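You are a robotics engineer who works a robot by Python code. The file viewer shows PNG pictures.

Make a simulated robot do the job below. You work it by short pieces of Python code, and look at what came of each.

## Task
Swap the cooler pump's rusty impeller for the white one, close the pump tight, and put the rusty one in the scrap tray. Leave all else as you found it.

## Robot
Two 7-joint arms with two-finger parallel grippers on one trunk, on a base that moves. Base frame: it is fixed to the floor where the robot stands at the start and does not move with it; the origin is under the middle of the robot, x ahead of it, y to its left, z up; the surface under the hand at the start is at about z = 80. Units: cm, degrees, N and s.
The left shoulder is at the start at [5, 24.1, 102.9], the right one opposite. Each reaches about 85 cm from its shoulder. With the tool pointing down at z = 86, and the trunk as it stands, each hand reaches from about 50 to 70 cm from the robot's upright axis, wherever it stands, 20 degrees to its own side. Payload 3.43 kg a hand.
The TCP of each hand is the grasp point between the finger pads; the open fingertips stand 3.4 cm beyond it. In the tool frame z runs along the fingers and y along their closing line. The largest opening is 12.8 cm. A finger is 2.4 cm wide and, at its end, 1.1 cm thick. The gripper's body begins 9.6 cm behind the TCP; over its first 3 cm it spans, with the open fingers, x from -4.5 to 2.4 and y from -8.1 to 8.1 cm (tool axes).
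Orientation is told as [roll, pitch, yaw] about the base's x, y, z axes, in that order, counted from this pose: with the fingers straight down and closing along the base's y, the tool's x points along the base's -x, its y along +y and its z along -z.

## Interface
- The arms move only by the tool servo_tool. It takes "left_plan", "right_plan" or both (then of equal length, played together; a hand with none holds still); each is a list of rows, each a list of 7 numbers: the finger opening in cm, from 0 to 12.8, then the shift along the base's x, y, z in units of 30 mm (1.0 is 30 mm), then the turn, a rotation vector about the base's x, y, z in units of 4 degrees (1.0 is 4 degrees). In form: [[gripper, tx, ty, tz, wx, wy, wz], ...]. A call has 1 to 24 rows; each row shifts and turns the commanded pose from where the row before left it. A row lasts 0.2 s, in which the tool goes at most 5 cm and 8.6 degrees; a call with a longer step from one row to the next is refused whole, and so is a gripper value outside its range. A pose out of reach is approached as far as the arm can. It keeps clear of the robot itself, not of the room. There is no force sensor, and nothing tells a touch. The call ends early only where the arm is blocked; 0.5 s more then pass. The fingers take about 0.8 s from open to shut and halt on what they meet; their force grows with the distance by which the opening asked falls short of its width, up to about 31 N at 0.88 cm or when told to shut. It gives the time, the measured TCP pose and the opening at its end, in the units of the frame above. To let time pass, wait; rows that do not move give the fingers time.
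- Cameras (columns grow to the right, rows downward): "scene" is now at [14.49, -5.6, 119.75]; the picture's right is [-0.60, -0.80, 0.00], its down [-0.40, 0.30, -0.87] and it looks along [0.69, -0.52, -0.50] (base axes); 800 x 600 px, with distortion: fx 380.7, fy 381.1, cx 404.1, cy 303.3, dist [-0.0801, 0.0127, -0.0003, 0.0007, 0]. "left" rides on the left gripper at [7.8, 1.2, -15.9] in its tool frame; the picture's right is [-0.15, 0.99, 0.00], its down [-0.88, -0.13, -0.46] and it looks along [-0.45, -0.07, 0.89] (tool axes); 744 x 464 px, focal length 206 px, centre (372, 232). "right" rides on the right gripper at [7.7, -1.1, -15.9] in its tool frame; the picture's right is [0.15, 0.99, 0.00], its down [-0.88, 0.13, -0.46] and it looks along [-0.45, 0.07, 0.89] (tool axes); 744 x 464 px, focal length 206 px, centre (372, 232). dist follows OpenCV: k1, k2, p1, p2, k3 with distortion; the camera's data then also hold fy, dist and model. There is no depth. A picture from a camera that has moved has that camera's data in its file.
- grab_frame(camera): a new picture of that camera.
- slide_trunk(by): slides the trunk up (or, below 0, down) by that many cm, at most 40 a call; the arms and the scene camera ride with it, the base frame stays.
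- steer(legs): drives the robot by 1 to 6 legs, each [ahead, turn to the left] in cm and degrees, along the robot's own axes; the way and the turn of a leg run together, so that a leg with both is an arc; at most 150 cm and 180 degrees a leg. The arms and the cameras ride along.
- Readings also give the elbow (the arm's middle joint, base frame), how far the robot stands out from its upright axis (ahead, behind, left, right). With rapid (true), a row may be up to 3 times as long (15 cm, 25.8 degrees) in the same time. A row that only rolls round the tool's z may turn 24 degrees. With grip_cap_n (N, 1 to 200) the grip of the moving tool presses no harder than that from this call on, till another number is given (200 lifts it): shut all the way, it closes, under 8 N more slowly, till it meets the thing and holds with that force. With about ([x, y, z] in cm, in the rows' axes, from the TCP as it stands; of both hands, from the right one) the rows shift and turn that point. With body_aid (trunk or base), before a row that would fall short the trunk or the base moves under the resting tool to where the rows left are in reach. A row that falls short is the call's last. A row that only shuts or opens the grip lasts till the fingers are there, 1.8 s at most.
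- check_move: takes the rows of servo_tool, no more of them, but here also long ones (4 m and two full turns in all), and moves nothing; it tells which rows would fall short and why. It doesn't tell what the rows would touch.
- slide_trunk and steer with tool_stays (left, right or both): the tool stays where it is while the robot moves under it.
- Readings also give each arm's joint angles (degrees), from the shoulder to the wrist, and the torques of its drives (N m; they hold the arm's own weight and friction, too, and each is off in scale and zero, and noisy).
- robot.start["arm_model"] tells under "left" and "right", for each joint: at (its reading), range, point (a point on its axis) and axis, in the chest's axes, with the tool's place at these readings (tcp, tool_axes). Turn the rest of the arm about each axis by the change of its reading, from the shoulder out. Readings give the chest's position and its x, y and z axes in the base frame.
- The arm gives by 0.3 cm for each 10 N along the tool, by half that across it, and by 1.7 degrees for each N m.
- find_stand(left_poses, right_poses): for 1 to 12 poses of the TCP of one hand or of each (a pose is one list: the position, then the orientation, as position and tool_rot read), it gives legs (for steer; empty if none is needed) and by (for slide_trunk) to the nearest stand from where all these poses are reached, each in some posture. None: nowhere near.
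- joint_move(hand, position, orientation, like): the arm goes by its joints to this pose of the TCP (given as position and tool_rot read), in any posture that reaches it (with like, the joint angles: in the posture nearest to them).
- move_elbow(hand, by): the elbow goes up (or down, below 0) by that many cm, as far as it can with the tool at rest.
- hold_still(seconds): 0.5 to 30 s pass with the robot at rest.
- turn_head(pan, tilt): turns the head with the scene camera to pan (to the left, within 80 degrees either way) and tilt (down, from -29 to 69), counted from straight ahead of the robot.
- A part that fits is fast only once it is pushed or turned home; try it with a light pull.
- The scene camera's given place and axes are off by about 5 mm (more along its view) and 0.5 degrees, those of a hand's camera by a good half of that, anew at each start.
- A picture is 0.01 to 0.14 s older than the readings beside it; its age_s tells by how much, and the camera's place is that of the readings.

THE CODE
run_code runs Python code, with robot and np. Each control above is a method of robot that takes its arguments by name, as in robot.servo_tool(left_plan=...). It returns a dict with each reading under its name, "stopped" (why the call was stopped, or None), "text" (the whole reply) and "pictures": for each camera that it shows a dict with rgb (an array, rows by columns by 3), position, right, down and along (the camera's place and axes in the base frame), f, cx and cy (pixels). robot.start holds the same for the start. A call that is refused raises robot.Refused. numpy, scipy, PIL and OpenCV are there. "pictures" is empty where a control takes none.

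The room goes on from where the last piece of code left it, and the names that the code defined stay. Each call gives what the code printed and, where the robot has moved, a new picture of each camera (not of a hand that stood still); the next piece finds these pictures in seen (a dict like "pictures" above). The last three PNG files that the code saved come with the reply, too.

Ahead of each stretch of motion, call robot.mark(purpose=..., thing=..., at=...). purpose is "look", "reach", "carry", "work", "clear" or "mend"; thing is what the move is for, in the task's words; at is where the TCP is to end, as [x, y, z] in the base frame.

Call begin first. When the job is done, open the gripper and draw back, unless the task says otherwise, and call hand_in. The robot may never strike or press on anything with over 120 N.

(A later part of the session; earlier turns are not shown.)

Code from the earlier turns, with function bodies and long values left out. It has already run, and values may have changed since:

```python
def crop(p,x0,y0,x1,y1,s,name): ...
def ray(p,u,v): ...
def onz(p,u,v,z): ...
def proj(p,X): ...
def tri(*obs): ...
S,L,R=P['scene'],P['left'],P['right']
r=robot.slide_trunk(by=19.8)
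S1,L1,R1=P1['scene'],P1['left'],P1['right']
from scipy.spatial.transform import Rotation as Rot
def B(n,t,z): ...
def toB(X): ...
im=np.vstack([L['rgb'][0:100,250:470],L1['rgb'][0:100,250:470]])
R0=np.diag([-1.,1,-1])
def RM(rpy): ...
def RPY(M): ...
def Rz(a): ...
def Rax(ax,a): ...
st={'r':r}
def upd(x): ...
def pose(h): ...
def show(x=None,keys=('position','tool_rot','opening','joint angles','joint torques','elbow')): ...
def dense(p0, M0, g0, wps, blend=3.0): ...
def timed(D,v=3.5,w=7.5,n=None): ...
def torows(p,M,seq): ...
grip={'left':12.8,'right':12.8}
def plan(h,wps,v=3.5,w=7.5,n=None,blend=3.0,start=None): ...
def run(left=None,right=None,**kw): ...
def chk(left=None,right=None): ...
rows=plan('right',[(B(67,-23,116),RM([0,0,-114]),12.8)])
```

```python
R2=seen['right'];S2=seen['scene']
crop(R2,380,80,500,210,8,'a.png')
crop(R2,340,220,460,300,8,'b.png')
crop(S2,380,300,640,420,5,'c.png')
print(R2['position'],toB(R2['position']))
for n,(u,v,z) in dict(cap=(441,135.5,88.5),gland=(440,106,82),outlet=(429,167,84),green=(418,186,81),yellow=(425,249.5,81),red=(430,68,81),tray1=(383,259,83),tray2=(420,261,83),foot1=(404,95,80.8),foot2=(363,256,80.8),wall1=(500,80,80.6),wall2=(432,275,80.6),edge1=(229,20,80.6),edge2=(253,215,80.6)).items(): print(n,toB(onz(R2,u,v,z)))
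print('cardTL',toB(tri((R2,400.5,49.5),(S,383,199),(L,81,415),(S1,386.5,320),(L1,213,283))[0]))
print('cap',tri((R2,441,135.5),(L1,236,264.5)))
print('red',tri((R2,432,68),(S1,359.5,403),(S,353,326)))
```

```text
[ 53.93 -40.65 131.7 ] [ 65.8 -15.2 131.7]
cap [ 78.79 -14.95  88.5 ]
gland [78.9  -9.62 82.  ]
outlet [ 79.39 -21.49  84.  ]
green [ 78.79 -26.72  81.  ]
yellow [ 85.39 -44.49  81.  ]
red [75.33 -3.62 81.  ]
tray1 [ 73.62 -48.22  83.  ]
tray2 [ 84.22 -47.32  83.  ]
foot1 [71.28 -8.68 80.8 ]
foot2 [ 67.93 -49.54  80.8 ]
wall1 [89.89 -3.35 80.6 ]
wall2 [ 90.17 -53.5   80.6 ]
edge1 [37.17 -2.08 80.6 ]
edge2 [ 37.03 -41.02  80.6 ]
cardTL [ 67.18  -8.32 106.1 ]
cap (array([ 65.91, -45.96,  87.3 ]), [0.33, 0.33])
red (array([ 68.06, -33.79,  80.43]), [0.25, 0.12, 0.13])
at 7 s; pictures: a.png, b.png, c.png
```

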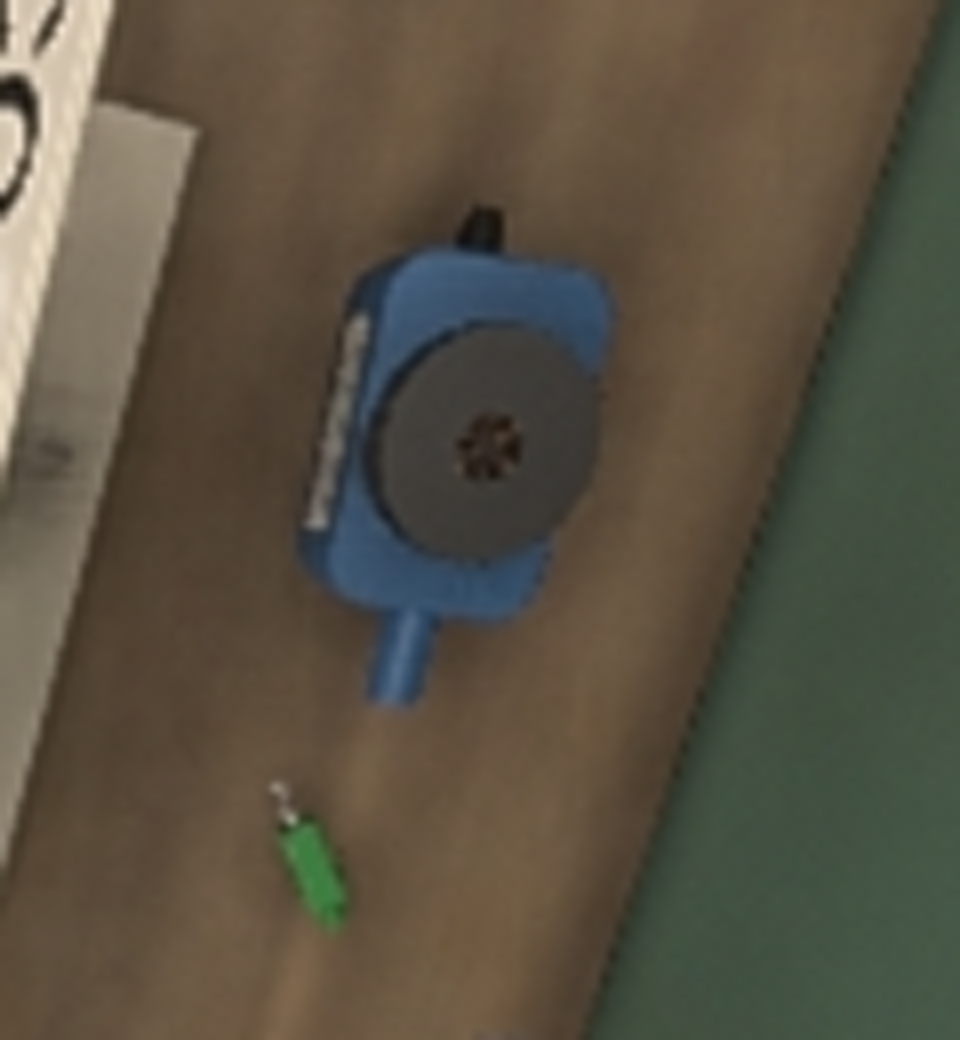

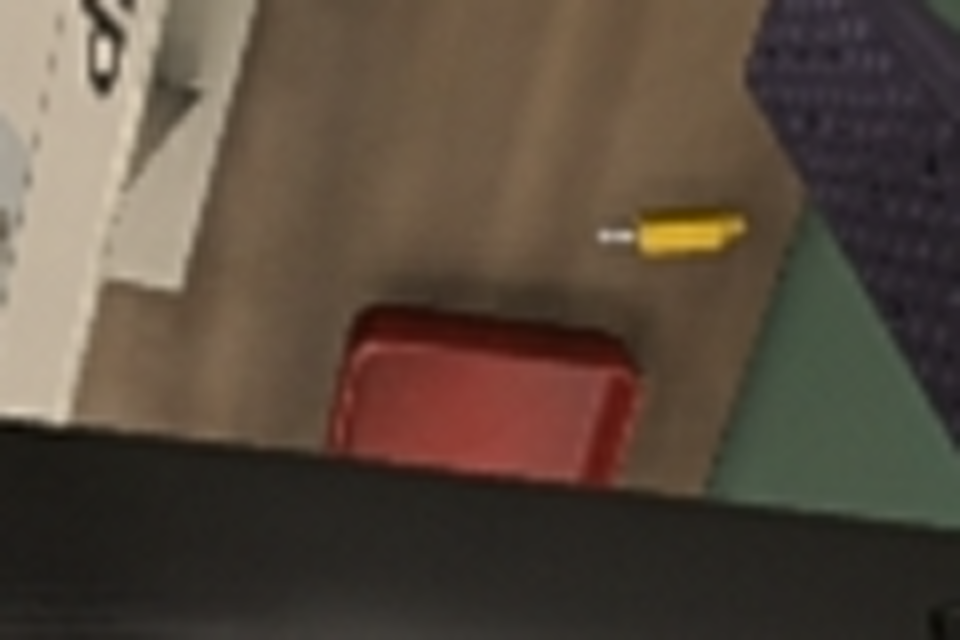

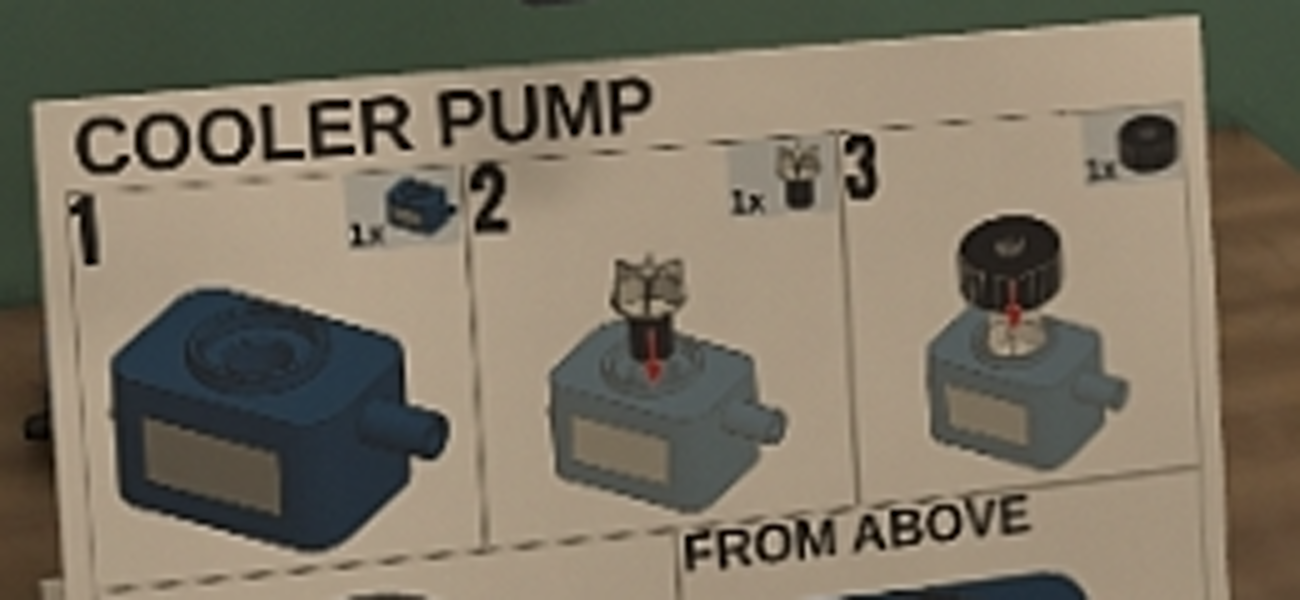

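```python
robot.mark(purpose="reach",thing="cooler pump",at=[63.8,-48.1,116])
upd(robot.steer(legs=[[12,0]]));show()
```

```text
t 12.6 stopped stopped in leg 1: the robot was blocked (the scanner: something stands in the base's way); the commanded pose is now the measured one | base [10.85, 0.17, -0.1] chest [10.95, -0.06, 122.86]
  left position=[54.94, -3.09, 120.28] tool_rot=[0.0, 0.0, 0.1] opening=12.8 joint angles=[103.7, 0.4, -67.7, 71.0, 96.5, -115.3, 74.9] joint torques=[13.27, 0.81, 6.2, -0.31, 0.04, -0.12, 0.01] elbow=[46.2, 22.34, 131.1] B [ 51.45  19.52 120.28]
  right position=[62.75, -48.39, 116.04] tool_rot=[-0.1, -0.2, -113.7] opening=12.79 joint angles=[-41.4, 138.7, 24.2, 57.8, -46.5, 88.0, -71.5] joint torques=[12.12, 6.33, 3.38, -4.27, 0.02, 0.05, 0.06] elbow=[33.15, -44.16, 139.5] B [ 77.01 -18.68 116.04]
at 13 s; pictures: scene, right, left
```

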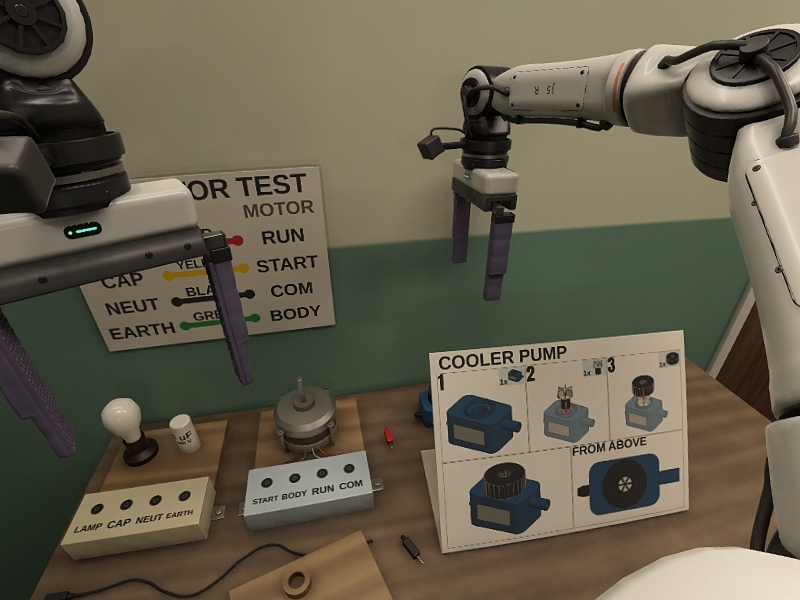

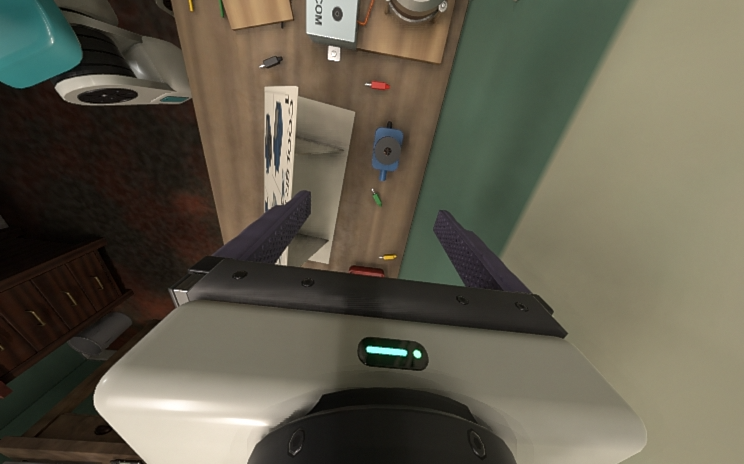

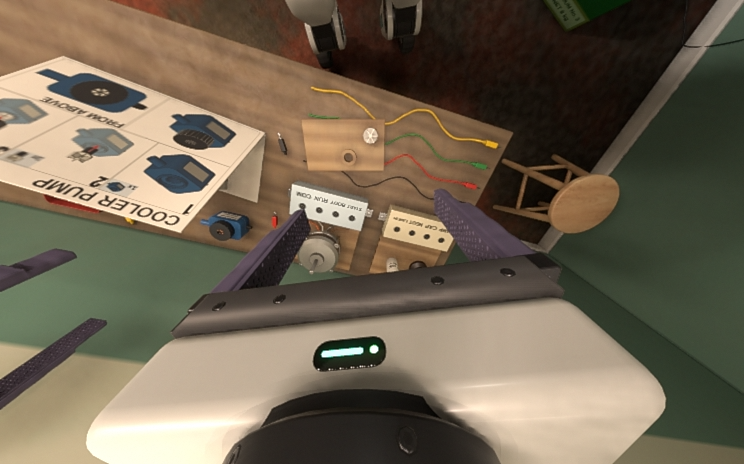

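```python
R3,L3,S3=seen['right'],seen['left'],seen['scene']
crop(R3,350,110,430,200,11,'a.png')
crop(L3,190,195,270,255,12,'b.png')
crop(R3,200,170,560,330,4,'c.png')
```

```text
at 13 s; pictures: a.png, b.png, c.png
```

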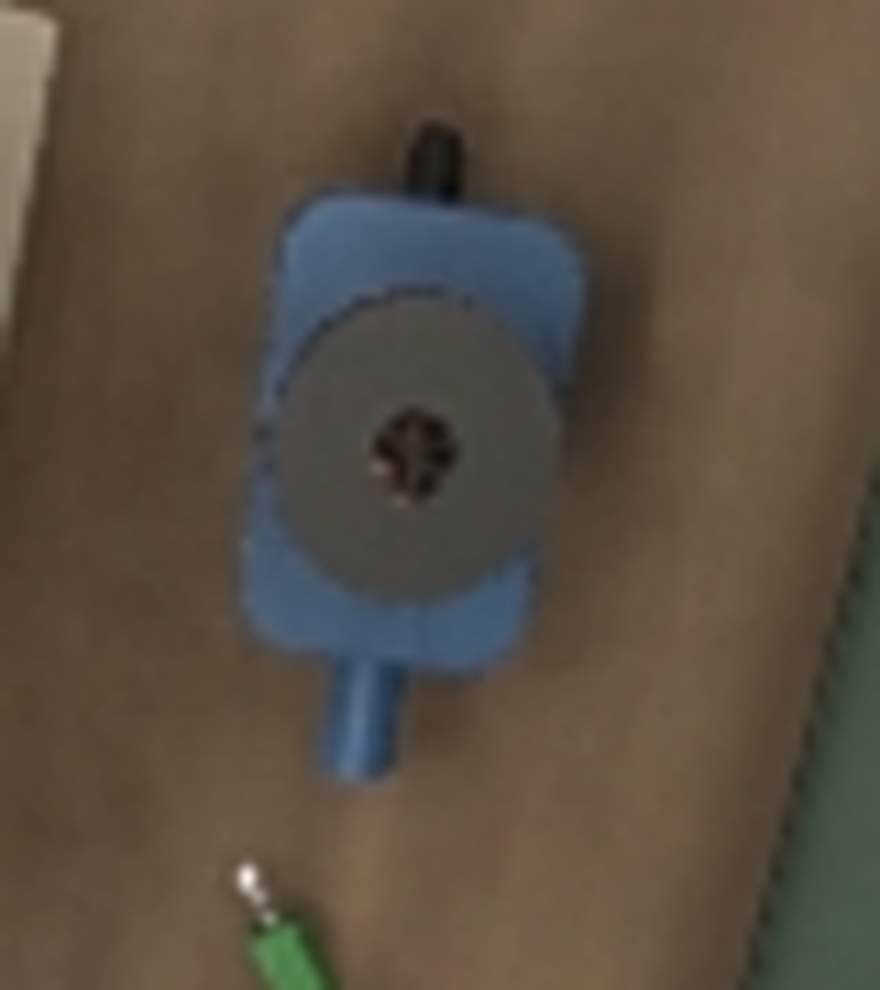

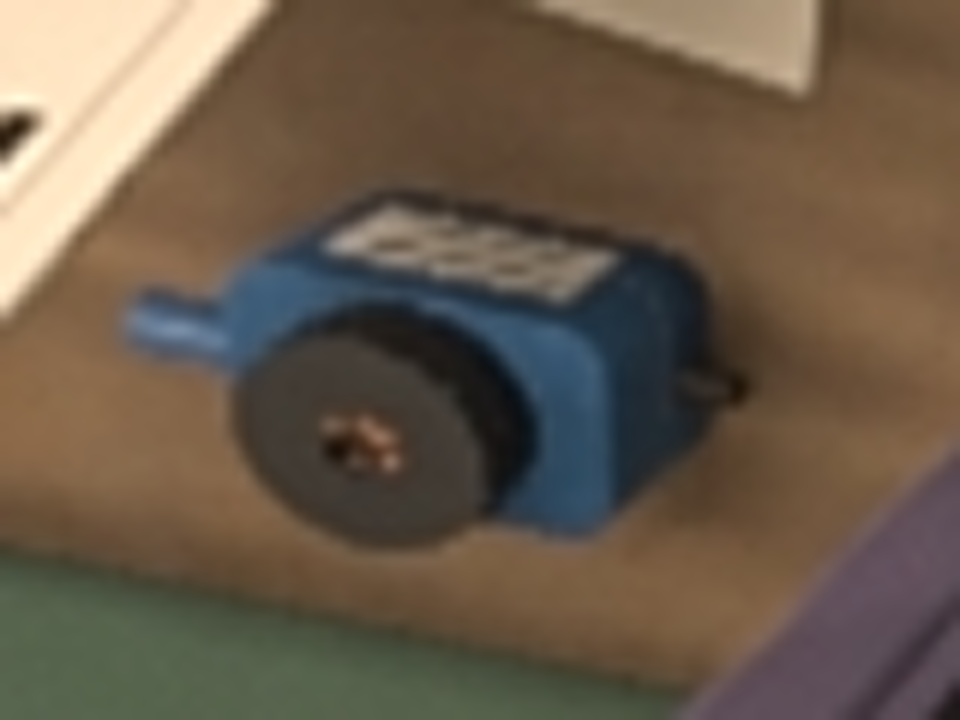

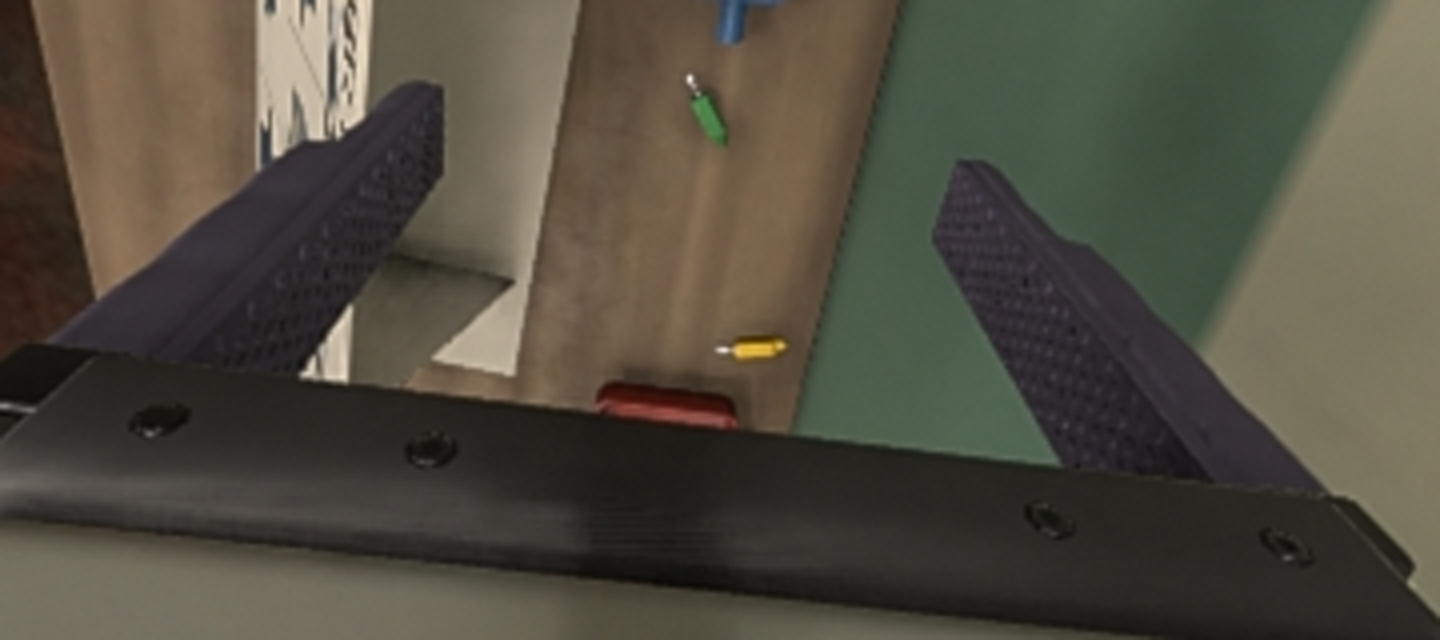

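```python
def uv(x0,y0,s,X,Y): return x0+X/s,y0+Y/s
p,M=pose('right')
def toolcam(c,p,M):
    return dict(position=M.T@(c['position']-p),right=M.T@c['right'],down=M.T@c['down'],along=M.T@c['along'],f=c['f'],cx=c['cx'],cy=c['cy'])
CR=toolcam(R3,p,M);CL=toolcam(L3,*pose('left'));print(CR,CL)
print(proj(CR,[[1.2,-6.4,3.4],[-1.2,-6.4,3.4],[1.2,6.4,3.4],[-1.2,6.4,3.4]]))
print([uv(200,170,4,*q) for q in((441,86),(443,175),(957,160),(933,237))])
c2=uv(380,80,8,488,444);c3=uv(350,110,11,417,452);cl=uv(190,195,12,362,440)
for o in([(R2,*c2),(R3,*c3)],[(R2,*c2),(R3,*c3),(L3,*cl)]):
    X,e=tri(*o);print('cap',X,toB(X),e)
for z in(87.5,88.5):
  a=[onz(R3,*uv(350,110,11,*q),z) for q in((277,440),(562,462),(430,295),(405,605))];print(z,np.linalg.norm(a[0]-a[1]),np.linalg.norm(a[2]-a[3]),toB(np.mean(a,0)))
a=[toB(onz(R3,*uv(350,110,11,*q),85.5)) for q in((278,260),(241,580),(585,290),(533,610),(430,203),(385,668),(436,122),(355,783))];print(np.array(a))
print('cardTL',toB(tri((R2,400.5,49.5),(R3,298,86),(L3,215.5,203),(S3,429.5,353))[0]))
print('foot',toB(tri((R2,404.5,96),(R3,355.3,112),(L3,257.5,203),(S3,421,450))[0]))
print('tray',toB(onz(L3,45,204,82.5)),toB(onz(L3,98,213,82.5)))
```

```text
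{'position': array([  7.82,  -1.1 , -15.82]), 'right': array([ 0.14,  0.99, -0.  ]), 'down': array([-0.88,  0.13, -0.46]), 'along': array([-0.45,  0.07,  0.89]), 'f': 205.9, 'cx': 372.0, 'cy': 232.0} {'position': array([  7.71,   1.08, -15.87]), 'right': array([-0.15,  0.99,  0.  ]), 'down': array([-0.88, -0.13, -0.45]), 'along': array([-0.45, -0.07,  0.89]), 'f': 205.9, 'cx': 372.0, 'cy': 232.0}
[[307.33 194.48]
 [307.28 217.34]
 [436.7  212.38]
 [430.19 233.46]]
[(310.25, 191.5), (310.75, 213.75), (439.25, 210.0), (433.25, 229.25)]
cap [ 66.83 -46.15  85.14] [ 79.82 -14.98  85.14] [0.06, 0.06]
cap [ 66.45 -46.03  86.74] [ 79.43 -15.02  86.74] [0.14, 0.31, 0.28]
87.5 5.243401465722876 5.3172696569114475 [ 79.68 -14.83  87.5 ]
88.5 5.125120358894026 5.197322224993748 [ 79.59 -14.74  88.5 ]
[[ 76.67 -12.12  85.5 ]
 [ 76.84 -17.82  85.5 ]
 [ 82.38 -11.77  85.5 ]
 [ 82.61 -17.53  85.5 ]
 [ 79.27 -10.78  85.5 ]
 [ 79.93 -19.06  85.5 ]
 [ 79.13  -9.48  85.5 ]
 [ 79.73 -21.41  85.5 ]]
cardTL [ 66.52  -7.64 103.08]
foot [71.61 -8.73 79.95]
tray [ 86.34 -63.83  82.5 ] [ 85.39 -50.67  82.5 ]
at 13 s; pictures: none, as the robot has not moved
```

```python
def fixcam(c,du,dv,dist=21.0,ft=0.75):
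    c=dict(c);f=c['f']
    c['position']=np.array(c['position'])-ft*dist/f*(du*c['right']+dv*c['down'])
    rv=(1-ft)/f*(-du*c['down']+dv*c['right'])
    Q=Rot.from_rotvec(rv).as_matrix()
    for k in('right','down','along'): c[k]=Q@c[k]
    return c
FR=lambda c:fixcam(c,3.0,-3.2)
print(proj(FR(CR),[[1.12,-6.4,3.4],[-1.12,-6.4,3.4],[1.12,6.4,3.4],[-1.12,6.4,3.4]]))
capxy=onz(FR(R3),*c3,87.5);print(capxy,toB(capxy))
rows=plan('right',[([capxy[0],capxy[1],108],RM([0,0,-112]),9.5),([capxy[0],capxy[1],98.5],None,8.0)],v=3.0)
chk(right=rows)
robot.mark(purpose="reach",thing="cooler pump (by its cap)",at=[capxy[0],capxy[1],98.5])
run(right=rows);show()
R4=seen4=robot.grab_frame(camera='right')['pictures']['right']
crop(R4,300,90,450,260,6,'a.png')
```

```text
[[310.49 191.94]
 [310.35 213.4 ]
 [439.62 209.84]
 [433.4  229.66]]
[ 66.27 -46.23  87.5 ] [ 79.34 -15.28  87.5 ]
every row is in reach
t 15.1 stopped None | base [10.85, 0.17, -0.1] chest [10.96, -0.07, 122.86]
  left position=[54.96, -3.1, 120.27] tool_rot=[0.0, 0.0, 0.1] opening=12.8 joint angles=[103.7, 0.4, -67.7, 71.0, 96.5, -115.3, 74.9] joint torques=[13.36, 0.54, 6.06, -0.43, 0.02, -0.12, -0.03] elbow=[46.2, 22.34, 131.1] B [ 51.47  19.52 120.27]
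  right position=[65.96, -46.07, 98.46] tool_rot=[-0.3, 0.2, -112.0] opening=8.0 joint angles=[-61.7, 139.6, 25.6, 60.1, -45.3, 66.9, -70.5] joint torques=[13.83, 4.28, 3.26, -4.27, 0.04, 0.04, 0.09] elbow=[38.18, -43.56, 132.64] B [ 79.   -15.26  98.46]
at 15 s; pictures: scene, right, a.png
```

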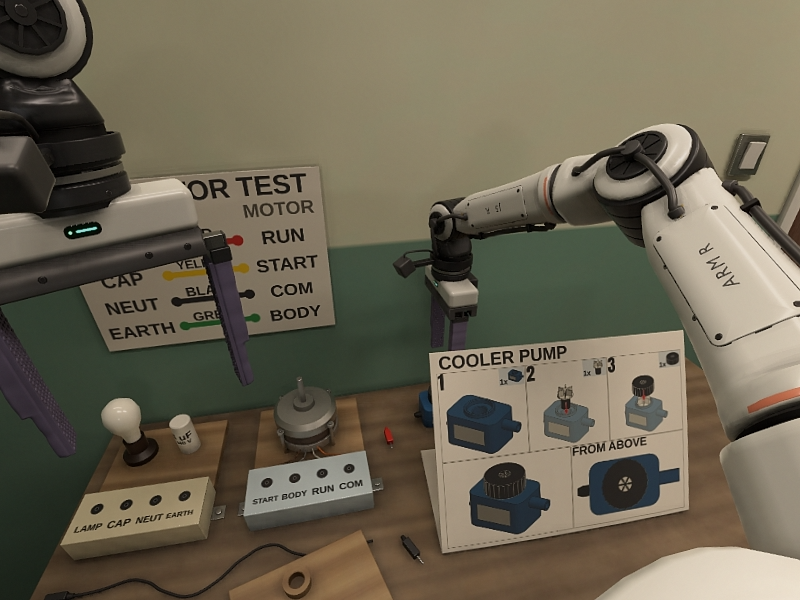

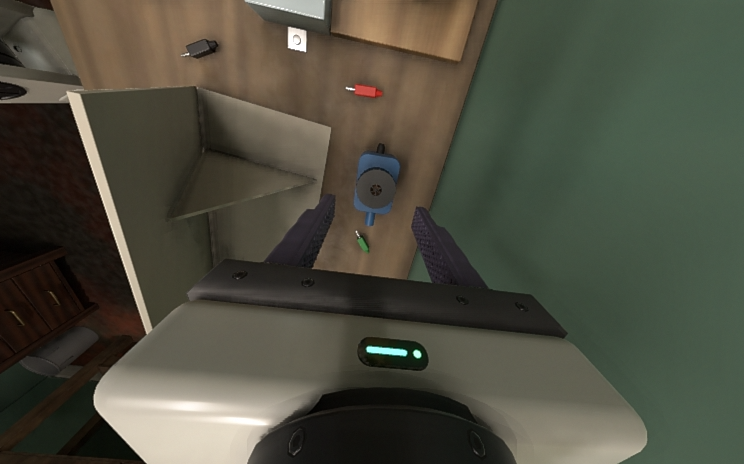

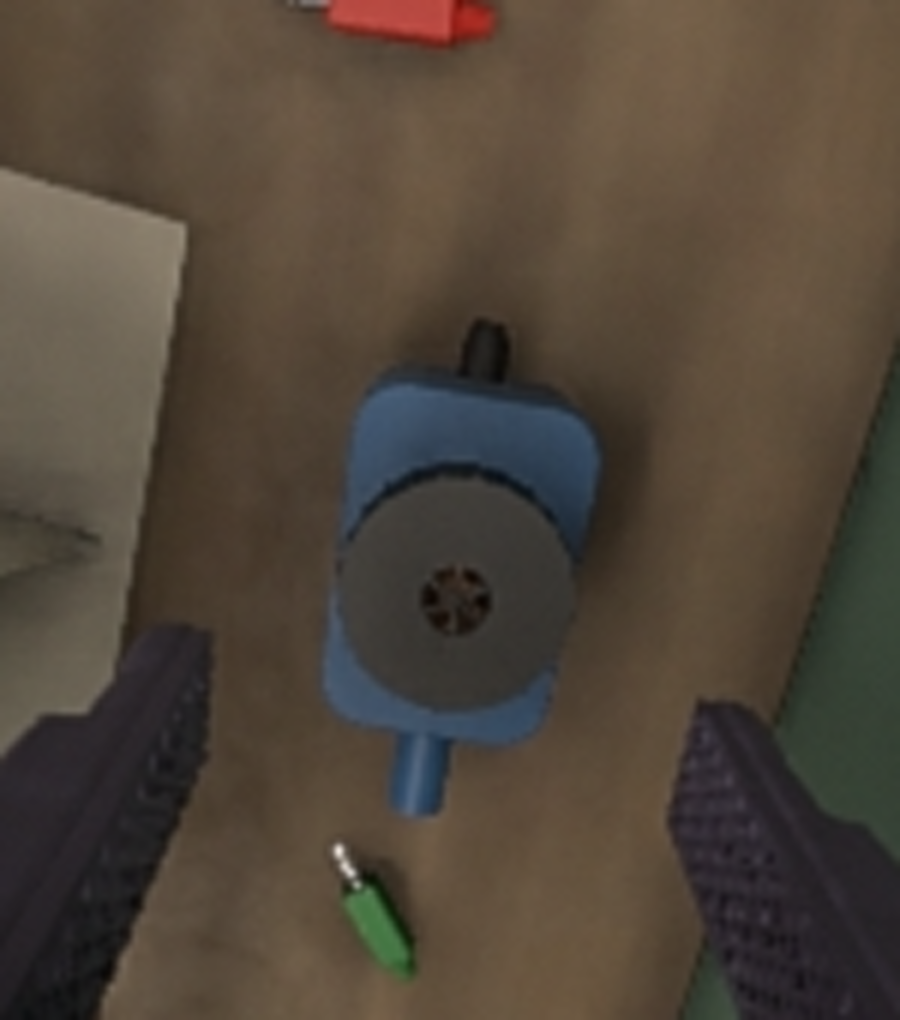

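```python
crop(L,270,170,480,260,7,'a.png')
crop(S3,400,370,450,440,14,'b.png')
print(proj(CL,[[1.12,-6.4,3.4],[-1.12,-6.4,3.4],[1.12,6.4,3.4],[-1.12,6.4,3.4]]))
c4=uv(300,90,6,457,600)
print(tri((FR(R2),*c2),(FR(R3),*c3),(FR(R4),*c4)),tri((FR(R3),*c3),(FR(R4),*c4)))
print(proj(FR(CR),[[1.12,-4,3.4],[-1.12,-4,3.4],[1.12,4,3.4],[-1.12,4,3.4]]),[uv(300,90,6,*q) for q in((211,630),(209,745),(701,702),(667,818))])
```

```text
[[307.88 212.13]
 [313.98 231.84]
 [436.98 193.96]
 [437.07 215.36]]
(array([ 66.19, -46.39,  86.08]), [0.12, 0.13, 0.1]) (array([ 66.23, -46.26,  86.99]), [0.06, 0.06])
[[335.49 195.41]
 [334.14 216.54]
 [416.18 206.59]
 [411.03 226.7 ]] [(335.1666666666667, 195.0), (334.8333333333333, 214.16666666666669), (416.8333333333333, 207.0), (411.1666666666667, 226.33333333333334)]
at 15 s; pictures: a.png, b.png
```

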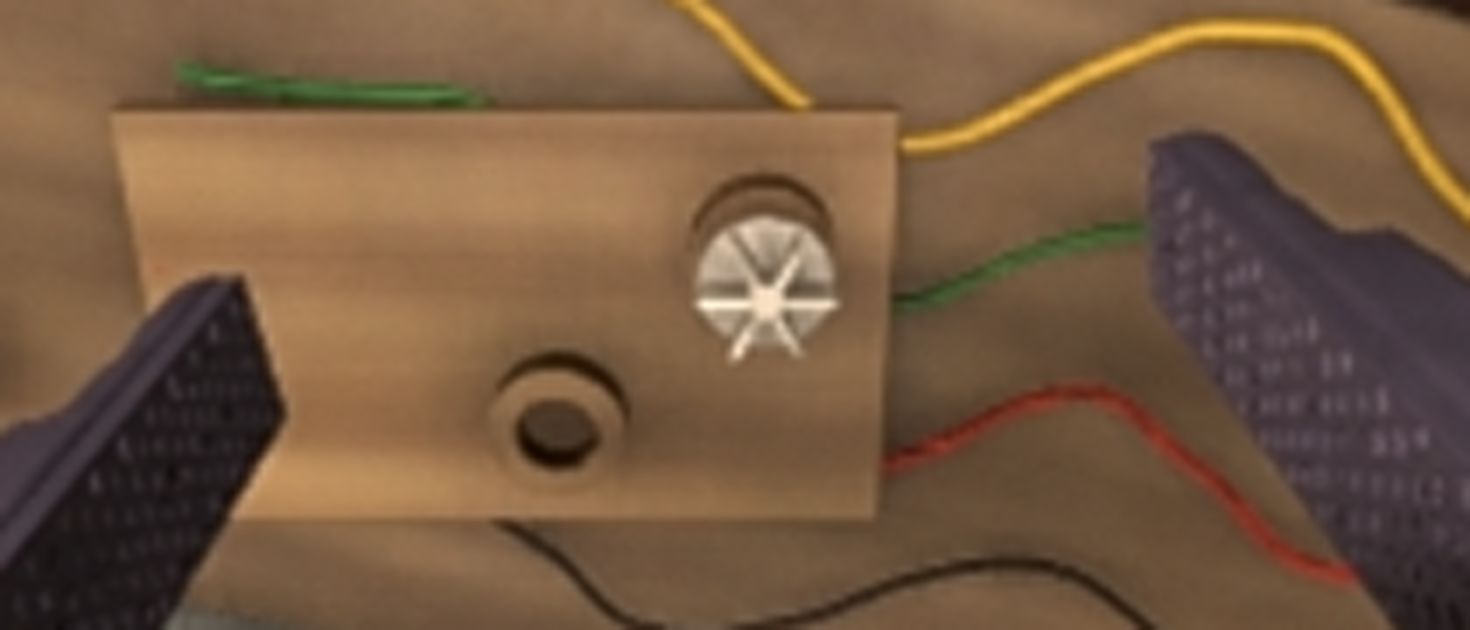

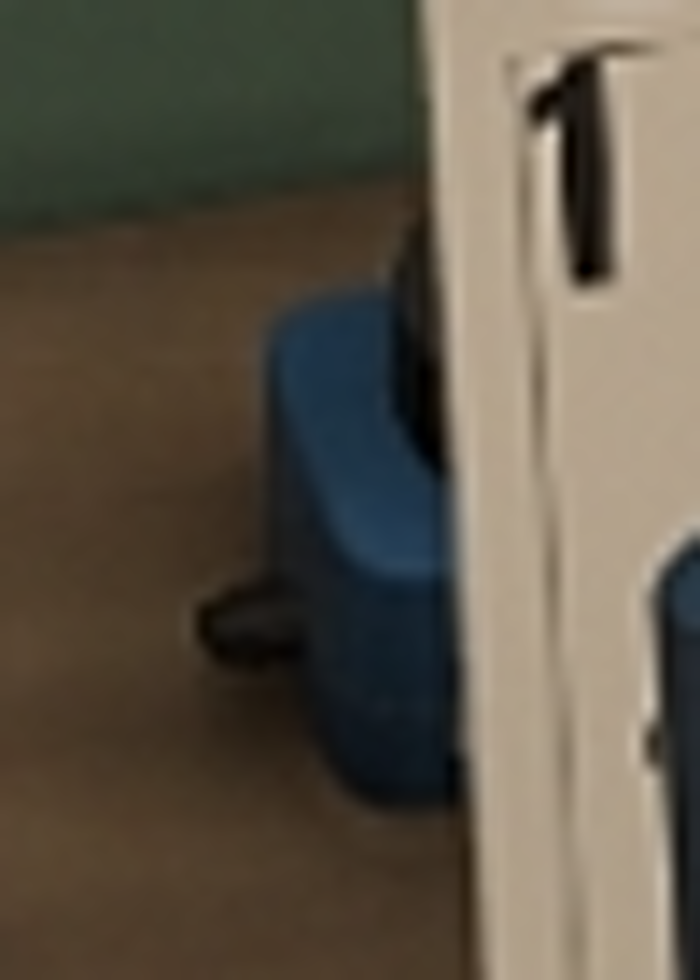

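```python
FL=lambda c:fixcam(c,-2.95,-3.25)
def zon(c,u,v,xy):
    o,d=ray(c,u,v);s=(np.array(xy[:2])-o[:2])@d[:2]/(d[:2]@d[:2]);X=o+s*d;return round(X[2],2),round(np.linalg.norm(X[:2]-xy[:2]),2)
C=np.array([66.23,-46.26,0]);a=np.radians(-111.7);ea=np.array([np.cos(a),np.sin(a),0]);eb=np.array([-np.sin(a),np.cos(a),0])
print('cap top',zon(FL(L3),*cl,C),zon(L3,*cl,C))
def onplane(c,u,v,P0,nn):
    o,d=ray(c,u,v);return o+d*((P0-o)@nn)/(d@nn)
for z in(84.5,85.2):
  q=np.array([onz(FR(R4),*uv(300,90,6,*q),z)-C for q in((352,440),(323,680),(600,480),(550,700),(480,396),(435,737))]);print(z,(q@eb).round(2),(q@ea).round(2))
Pf=C-2.9*eb
print('front top/bottom L3',[onplane(FL(L3),*uv(190,195,12,*q),Pf,eb)[2].round(2) for q in((450,293),(500,208))])
print('front top/bottom S3',[onplane(S3,*(np.array(uv(400,370,14,*q))-0.5),Pf,eb)[2].round(2) for q in((420,578),(420,808))])
for z in (86.5,87,87.5):
  q=[onz(FR(R4),*uv(300,90,6,*q),z) for q in((338,590),(577,600),(463,474),(452,712))];print(z,np.linalg.norm(q[0]-q[1]),np.linalg.norm(q[2]-q[3]),onz(FR(R4),*c4,z))
print('foot',toB(tri((FR(R2),404.5,96),(FR(R3),355.3,112),(FR(R4),*uv(300,90,6,186,224)),(FL(L3),257.5,203))[0]))
```

```text
cap top (np.float64(86.63), np.float64(0.65)) (np.float64(86.65), np.float64(0.01))
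84.5 [-2.9  -2.98  2.97  2.8  -0.12  0.04] [-2.72  3.18 -2.65  2.89 -4.09  4.3 ]
85.2 [-2.87 -2.95  2.86  2.7  -0.15  0.01] [-2.83  2.93 -2.76  2.64 -4.17  4.03]
front top/bottom L3 [np.float64(85.16), np.float64(80.85)]
front top/bottom S3 [np.float64(85.07), np.float64(80.43)]
86.5 5.46800936469211 5.524454556574402 [ 66.15 -46.36  86.5 ]
87 5.369773144917189 5.425204263504228 [ 66.18 -46.22  87.  ]
87.5 5.271536925142271 5.32595397043404 [ 66.21 -46.09  87.5 ]
foot [71.48 -8.99 79.84]
at 15 s; pictures: none, as the robot has not moved
```

```python
tgt=np.array([66.18,-46.22,88.8])
robot.mark(purpose="reach",thing="cooler pump (by its cap)",at=list(tgt))
run(right=plan('right',[(tgt,RM([0,0,-112]),7.4)],v=2.2));show()
R5=robot.grab_frame(camera='right')['pictures']['right']
crop(R5,300,140,450,290,6,'a.png')
```

```text
t 16.6 stopped None | base [10.85, 0.17, -0.1] chest [11.08, -0.06, 122.95]
  left position=[54.95, -3.08, 120.27] tool_rot=[0.0, 0.0, 0.1] opening=12.8 joint angles=[103.4, 0.5, -67.8, 71.3, 96.4, -115.1, 75.0] joint torques=[13.41, 0.69, 6.26, -0.55, 0.04, -0.16, 0.0] elbow=[46.16, 22.43, 131.19] B [ 51.45  19.54 120.27]
  right position=[66.3, -46.01, 92.7] tool_rot=[0.3, 0.0, -112.1] opening=7.5 joint angles=[-66.9, 145.9, 13.6, 58.6, -31.0, 56.3, -76.7] joint torques=[14.9, 2.4, 2.1, -4.59, -0.07, 0.06, 0.12] elbow=[40.8, -40.85, 131.49] B [ 79.28 -15.07  92.7 ]
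at 17 s; pictures: scene, right, a.png
```

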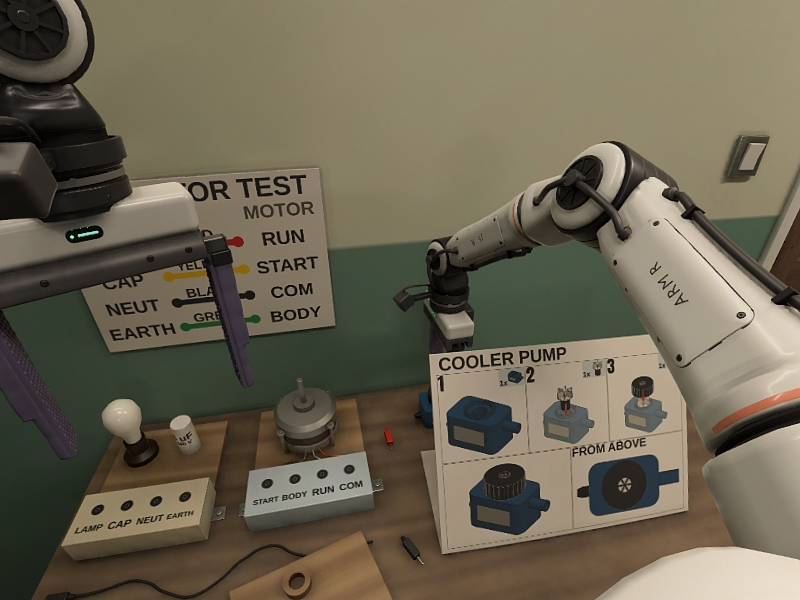

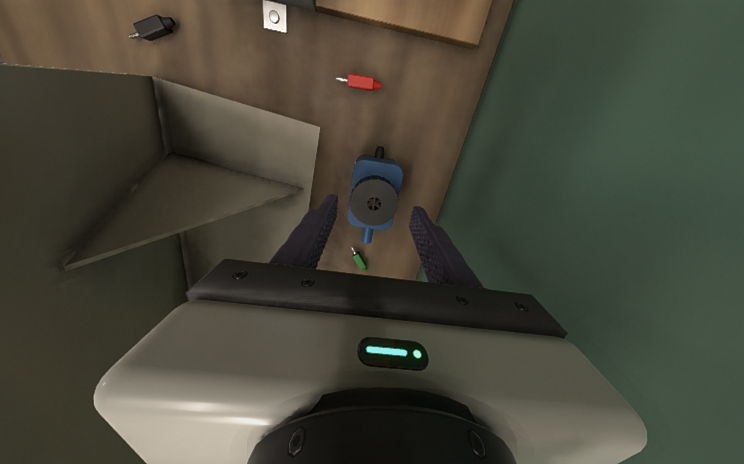

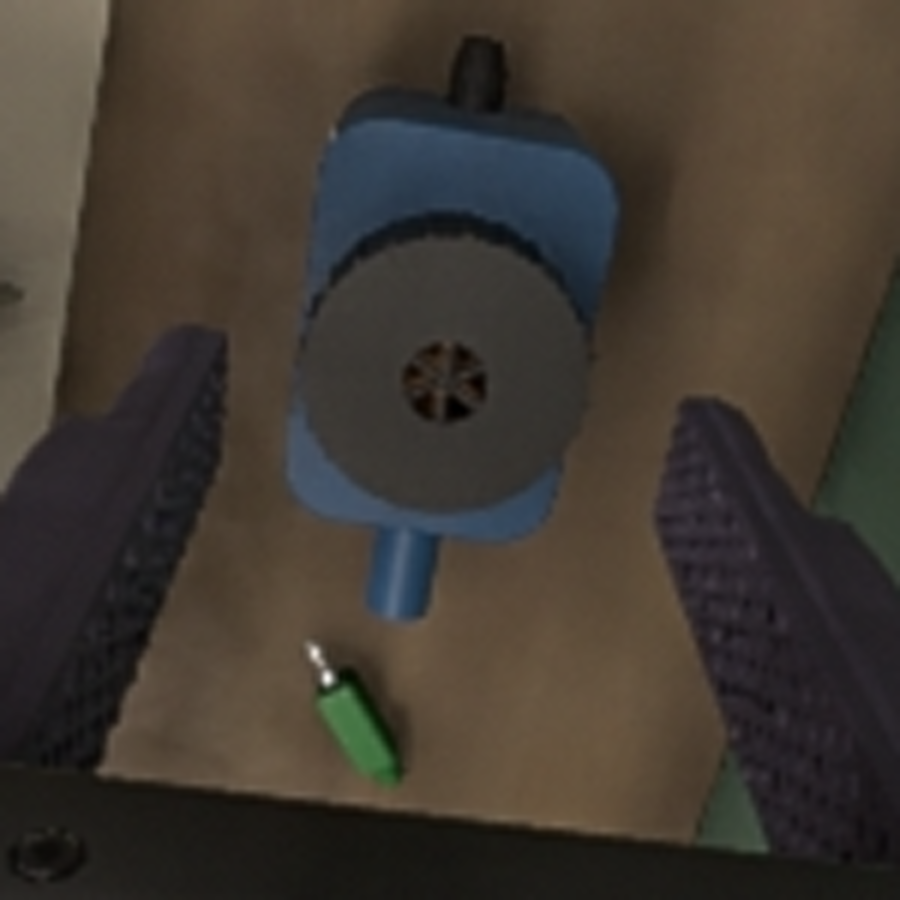

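```python
print(st['r']['text'])
rows=plan('right',[(tgt,RM([0,0,-112]),7.4)],v=2.2);chk(right=rows)
AM=robot.start['arm_model']
def fk(h,q):
    m=AM[h];T=np.eye(3);o=np.zeros(3);pts=[]
    for i in range(7):
        pt=np.array(m['point'][i]);Q=Rax(m['axis'][i],q[i]-m['at'][i])
        pts.append(T@pt+o)
        o=o+T@(pt-Q@pt);T=T@Q
    return T@np.array(m['tcp'])+o,T@np.array(m['tool_axes']).T,np.array(pts)
x=st['r'];pp,MM,pts=fk('right',x['right_joint angles']);print(pp+x['chest position'],RPY(MM),pts+x['chest position'])
```

```text
time_s: 16.6
left_position: [54.95, -3.08, 120.27]
left_tool_rot: [0.0, 0.0, 0.1]
left_opening: 12.8
left_joint angles: [103.4, 0.5, -67.8, 71.3, 96.4, -115.1, 75.0]
left_joint torques: [13.41, 0.69, 6.26, -0.55, 0.04, -0.16, 0.0]
left_elbow: [46.16, 22.43, 131.19]
right_position: [66.3, -46.01, 92.7]
right_tool_rot: [0.3, 0.0, -112.1]
right_opening: 7.5
right_joint angles: [-66.9, 145.9, 13.6, 58.6, -31.0, 56.3, -76.7]
right_joint torques: [14.9, 2.4, 2.1, -4.59, -0.07, 0.06, 0.12]
right_elbow: [40.8, -40.85, 131.49]
right hand out of reach, approached as far as the arm can: row 5 (row 5: joint 1, 2 at its end (1 is at the shoulder); short by 1.8 cm and 0.0 degrees)
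right joints allow a turn about the tool's z of: [250.0, -90.0]
trunk travel left (down, up): [-39.9, 0.2]
robot x, y, heading: [10.85, 0.17, -0.1]
stands out: [62.2, 28.0, 29.9, 50.8]
chest position: [11.08, -0.06, 122.95]
chest axes: [[1.0, -0.0008, -0.0001], [0.0008, 1.0, -0.0001], [0.0001, 0.0001, 1.0]]
head pan, tilt: [-36.8, 29.9]
right hand would fall short: row 1, 2 (row 1: joint 1, 2 at its end (1 is at the shoulder); short by 1.6 cm and 0.0 degrees; another posture of the arm reaches the last pose; with body_aid the robot looks for a place from which the rows are in reach)
[ 66.39 -46.13  92.68] [   0.35    0.07 -111.97] [[ 16.08 -17.74 122.95]
 [ 16.08 -24.18 122.95]
 [ 23.16 -29.39 125.97]
 [ 40.69 -41.17 131.34]
 [ 49.4  -43.53 127.49]
 [ 66.25 -46.11 116.28]
 [ 66.28 -46.11 110.78]]
at 17 s; pictures: scene
```

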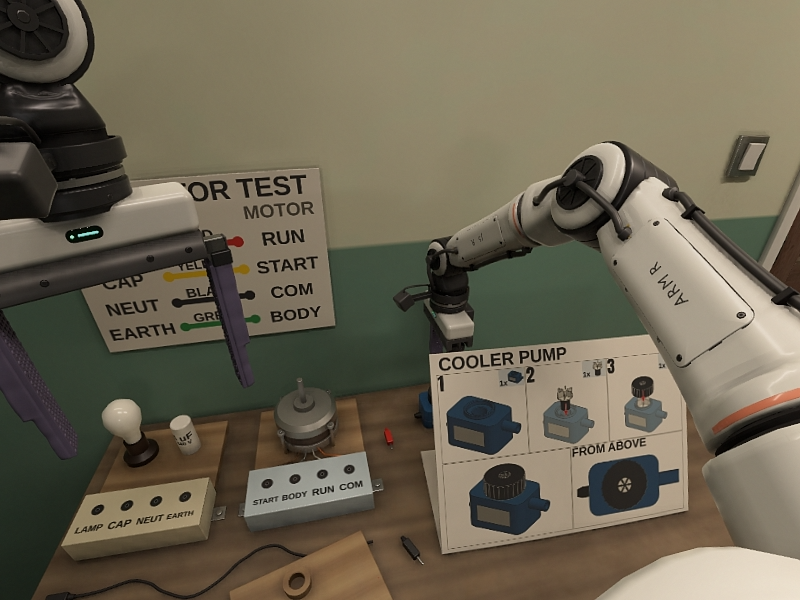

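```python
c5=uv(300,140,6,445,383)
print(tri((FR(R3),*c3),(FR(R4),*c4),(FR(R5),*c5)),onz(FR(R5),*c5,87.0))
upd(robot.slide_trunk(by=-3.9));show()
R6=robot.grab_frame(camera='right')['pictures']['right']
crop(R6,300,140,450,290,6,'a.png')
```

```text
(array([ 66.21, -46.22,  87.15]), [0.08, 0.05, 0.05]) [ 66.15 -46.27  87.  ]
t 17.7 stopped None | base [10.85, 0.17, -0.1] chest [10.97, -0.01, 118.75]
  left position=[54.85, -3.2, 116.41] tool_rot=[0.0, 0.0, 0.0] opening=12.8 joint angles=[103.6, 0.4, -67.6, 71.1, 96.5, -115.3, 75.0] joint torques=[12.8, 1.19, 5.91, 0.02, -0.05, -0.03, 0.03] elbow=[46.07, 22.44, 126.72] B [ 51.41  19.39 116.41]
  right position=[66.23, -46.25, 88.85] tool_rot=[0.4, -0.1, -112.0] opening=7.5 joint angles=[-66.4, 146.6, 12.1, 58.6, -29.3, 56.2, -77.5] joint torques=[13.97, 2.59, 1.85, -4.99, 0.02, -0.05, 0.08] elbow=[40.69, -40.83, 127.53] B [ 79.32 -15.31  88.85]
at 18 s; pictures: scene, right, left, a.png
```

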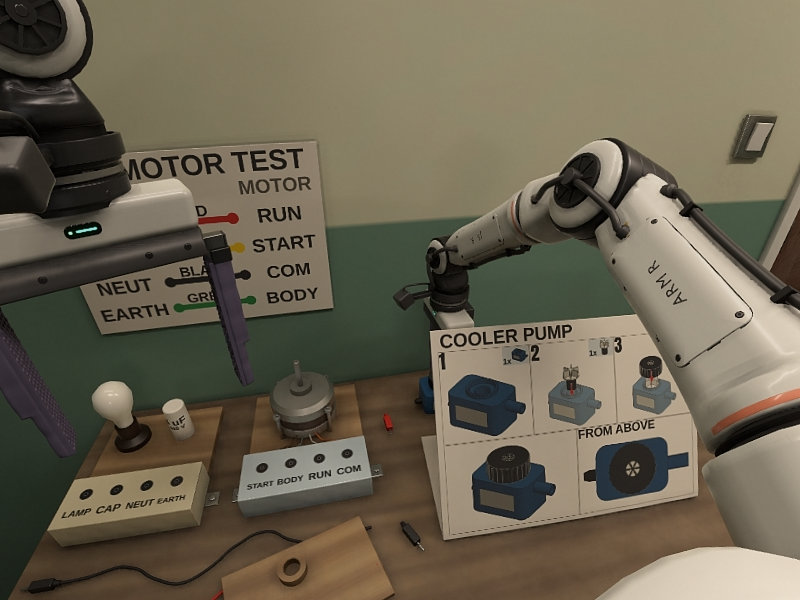

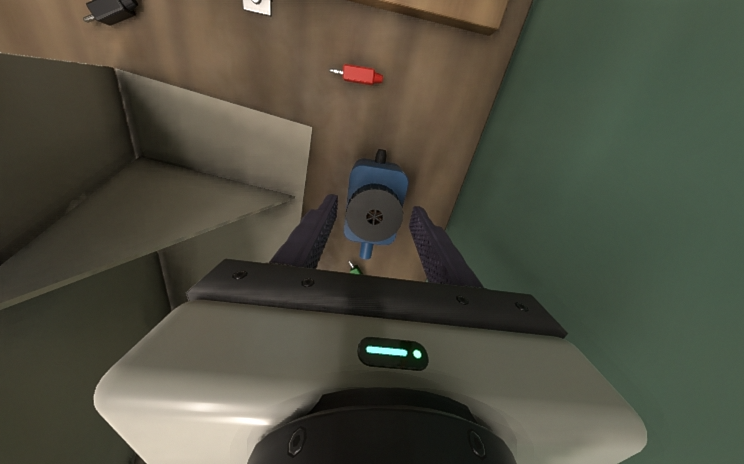

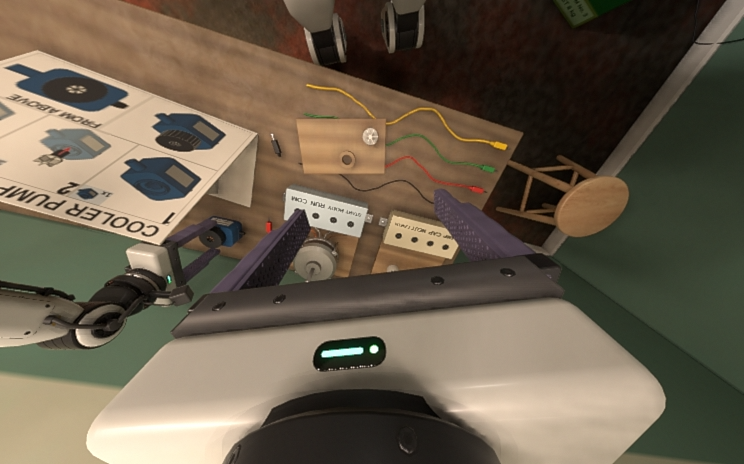

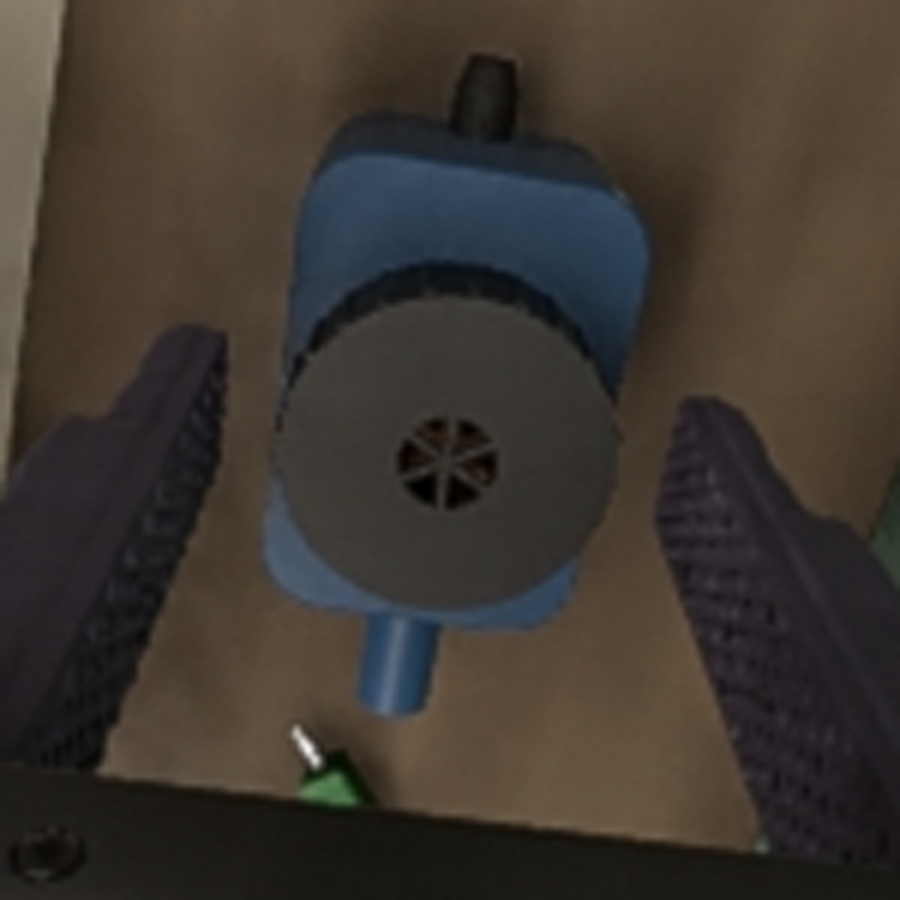

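```python
c6=uv(300,140,6,447,464)
print(tri((FR(R3),*c3),(FR(R4),*c4),(FR(R5),*c5),(FR(R6),*c6)),onz(FR(R6),*c6,87.0))
HOME=np.array(st['r']['right_position'])
def setgrip(h,g,**kw):
    return run(**{h:[[g,0,0,0,0,0,0]]},**kw)
robot.mark(purpose="reach",thing="cooler pump (by its cap)",at=list(HOME))
setgrip('right',0);show()
R7=robot.grab_frame(camera='right')['pictures']['right']
robot.mark(purpose="carry",thing="cooler pump",at=list(HOME+[0,0,1.5]))
run(right=plan('right',[(pose('right')[0]+[0,0,1.5],None,None)],v=0.7));show()
R8=robot.grab_frame(camera='right')['pictures']['right']
crop(np.hstack([R7['rgb'][130:290,310:440],R8['rgb'][130:290,310:440]]),0,0,260,160,5,'a.png')
```

```text
(array([ 66.19, -46.22,  87.13]), [0.11, 0.03, 0.03, 0.07]) [ 66.11 -46.25  87.  ]
t 19.1 stopped None | base [10.85, 0.17, -0.1] chest [10.98, -0.01, 118.75]
  left position=[54.87, -3.19, 116.37] tool_rot=[0.0, 0.0, 0.1] opening=12.8 joint angles=[103.6, 0.4, -67.6, 71.1, 96.5, -115.3, 75.0] joint torques=[13.37, 0.72, 6.24, -0.39, 0.02, -0.11, 0.01] elbow=[46.05, 22.53, 126.82] B [ 51.42  19.4  116.37]
  right position=[66.2, -46.24, 88.82] tool_rot=[0.3, 0.0, -112.0] opening=5.33 joint angles=[-66.4, 146.6, 12.1, 58.6, -29.3, 56.2, -77.5] joint torques=[14.58, 2.68, 1.94, -5.52, 0.0, -0.05, 0.05] elbow=[40.69, -40.83, 127.53] B [ 79.28 -15.32  88.82]
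t 21.0 stopped None | base [10.84, 0.17, -0.2] chest [10.89, 0.01, 118.72]
  left position=[54.76, -2.97, 116.36] tool_rot=[-0.1, -0.1, 0.0] opening=12.8 joint angles=[103.7, 0.3, -67.6, 70.9, 96.5, -115.4, 74.9] joint torques=[13.13, 0.96, 6.14, -0.55, 0.04, -0.15, -0.01] elbow=[45.99, 22.39, 127.13] B [ 51.23  19.56 116.36]
  right position=[66.13, -46.11, 90.84] tool_rot=[-0.3, -0.2, -112.0] opening=0.0 joint angles=[-65.1, 143.6, 18.3, 58.5, -36.9, 61.1, -74.3] joint torques=[10.65, 3.78, 2.57, -5.03, -0.01, -1.89, 0.05] elbow=[39.95, -42.06, 127.61] B [ 79.17 -15.23  90.84]
at 21 s; pictures: scene, right, a.png
```

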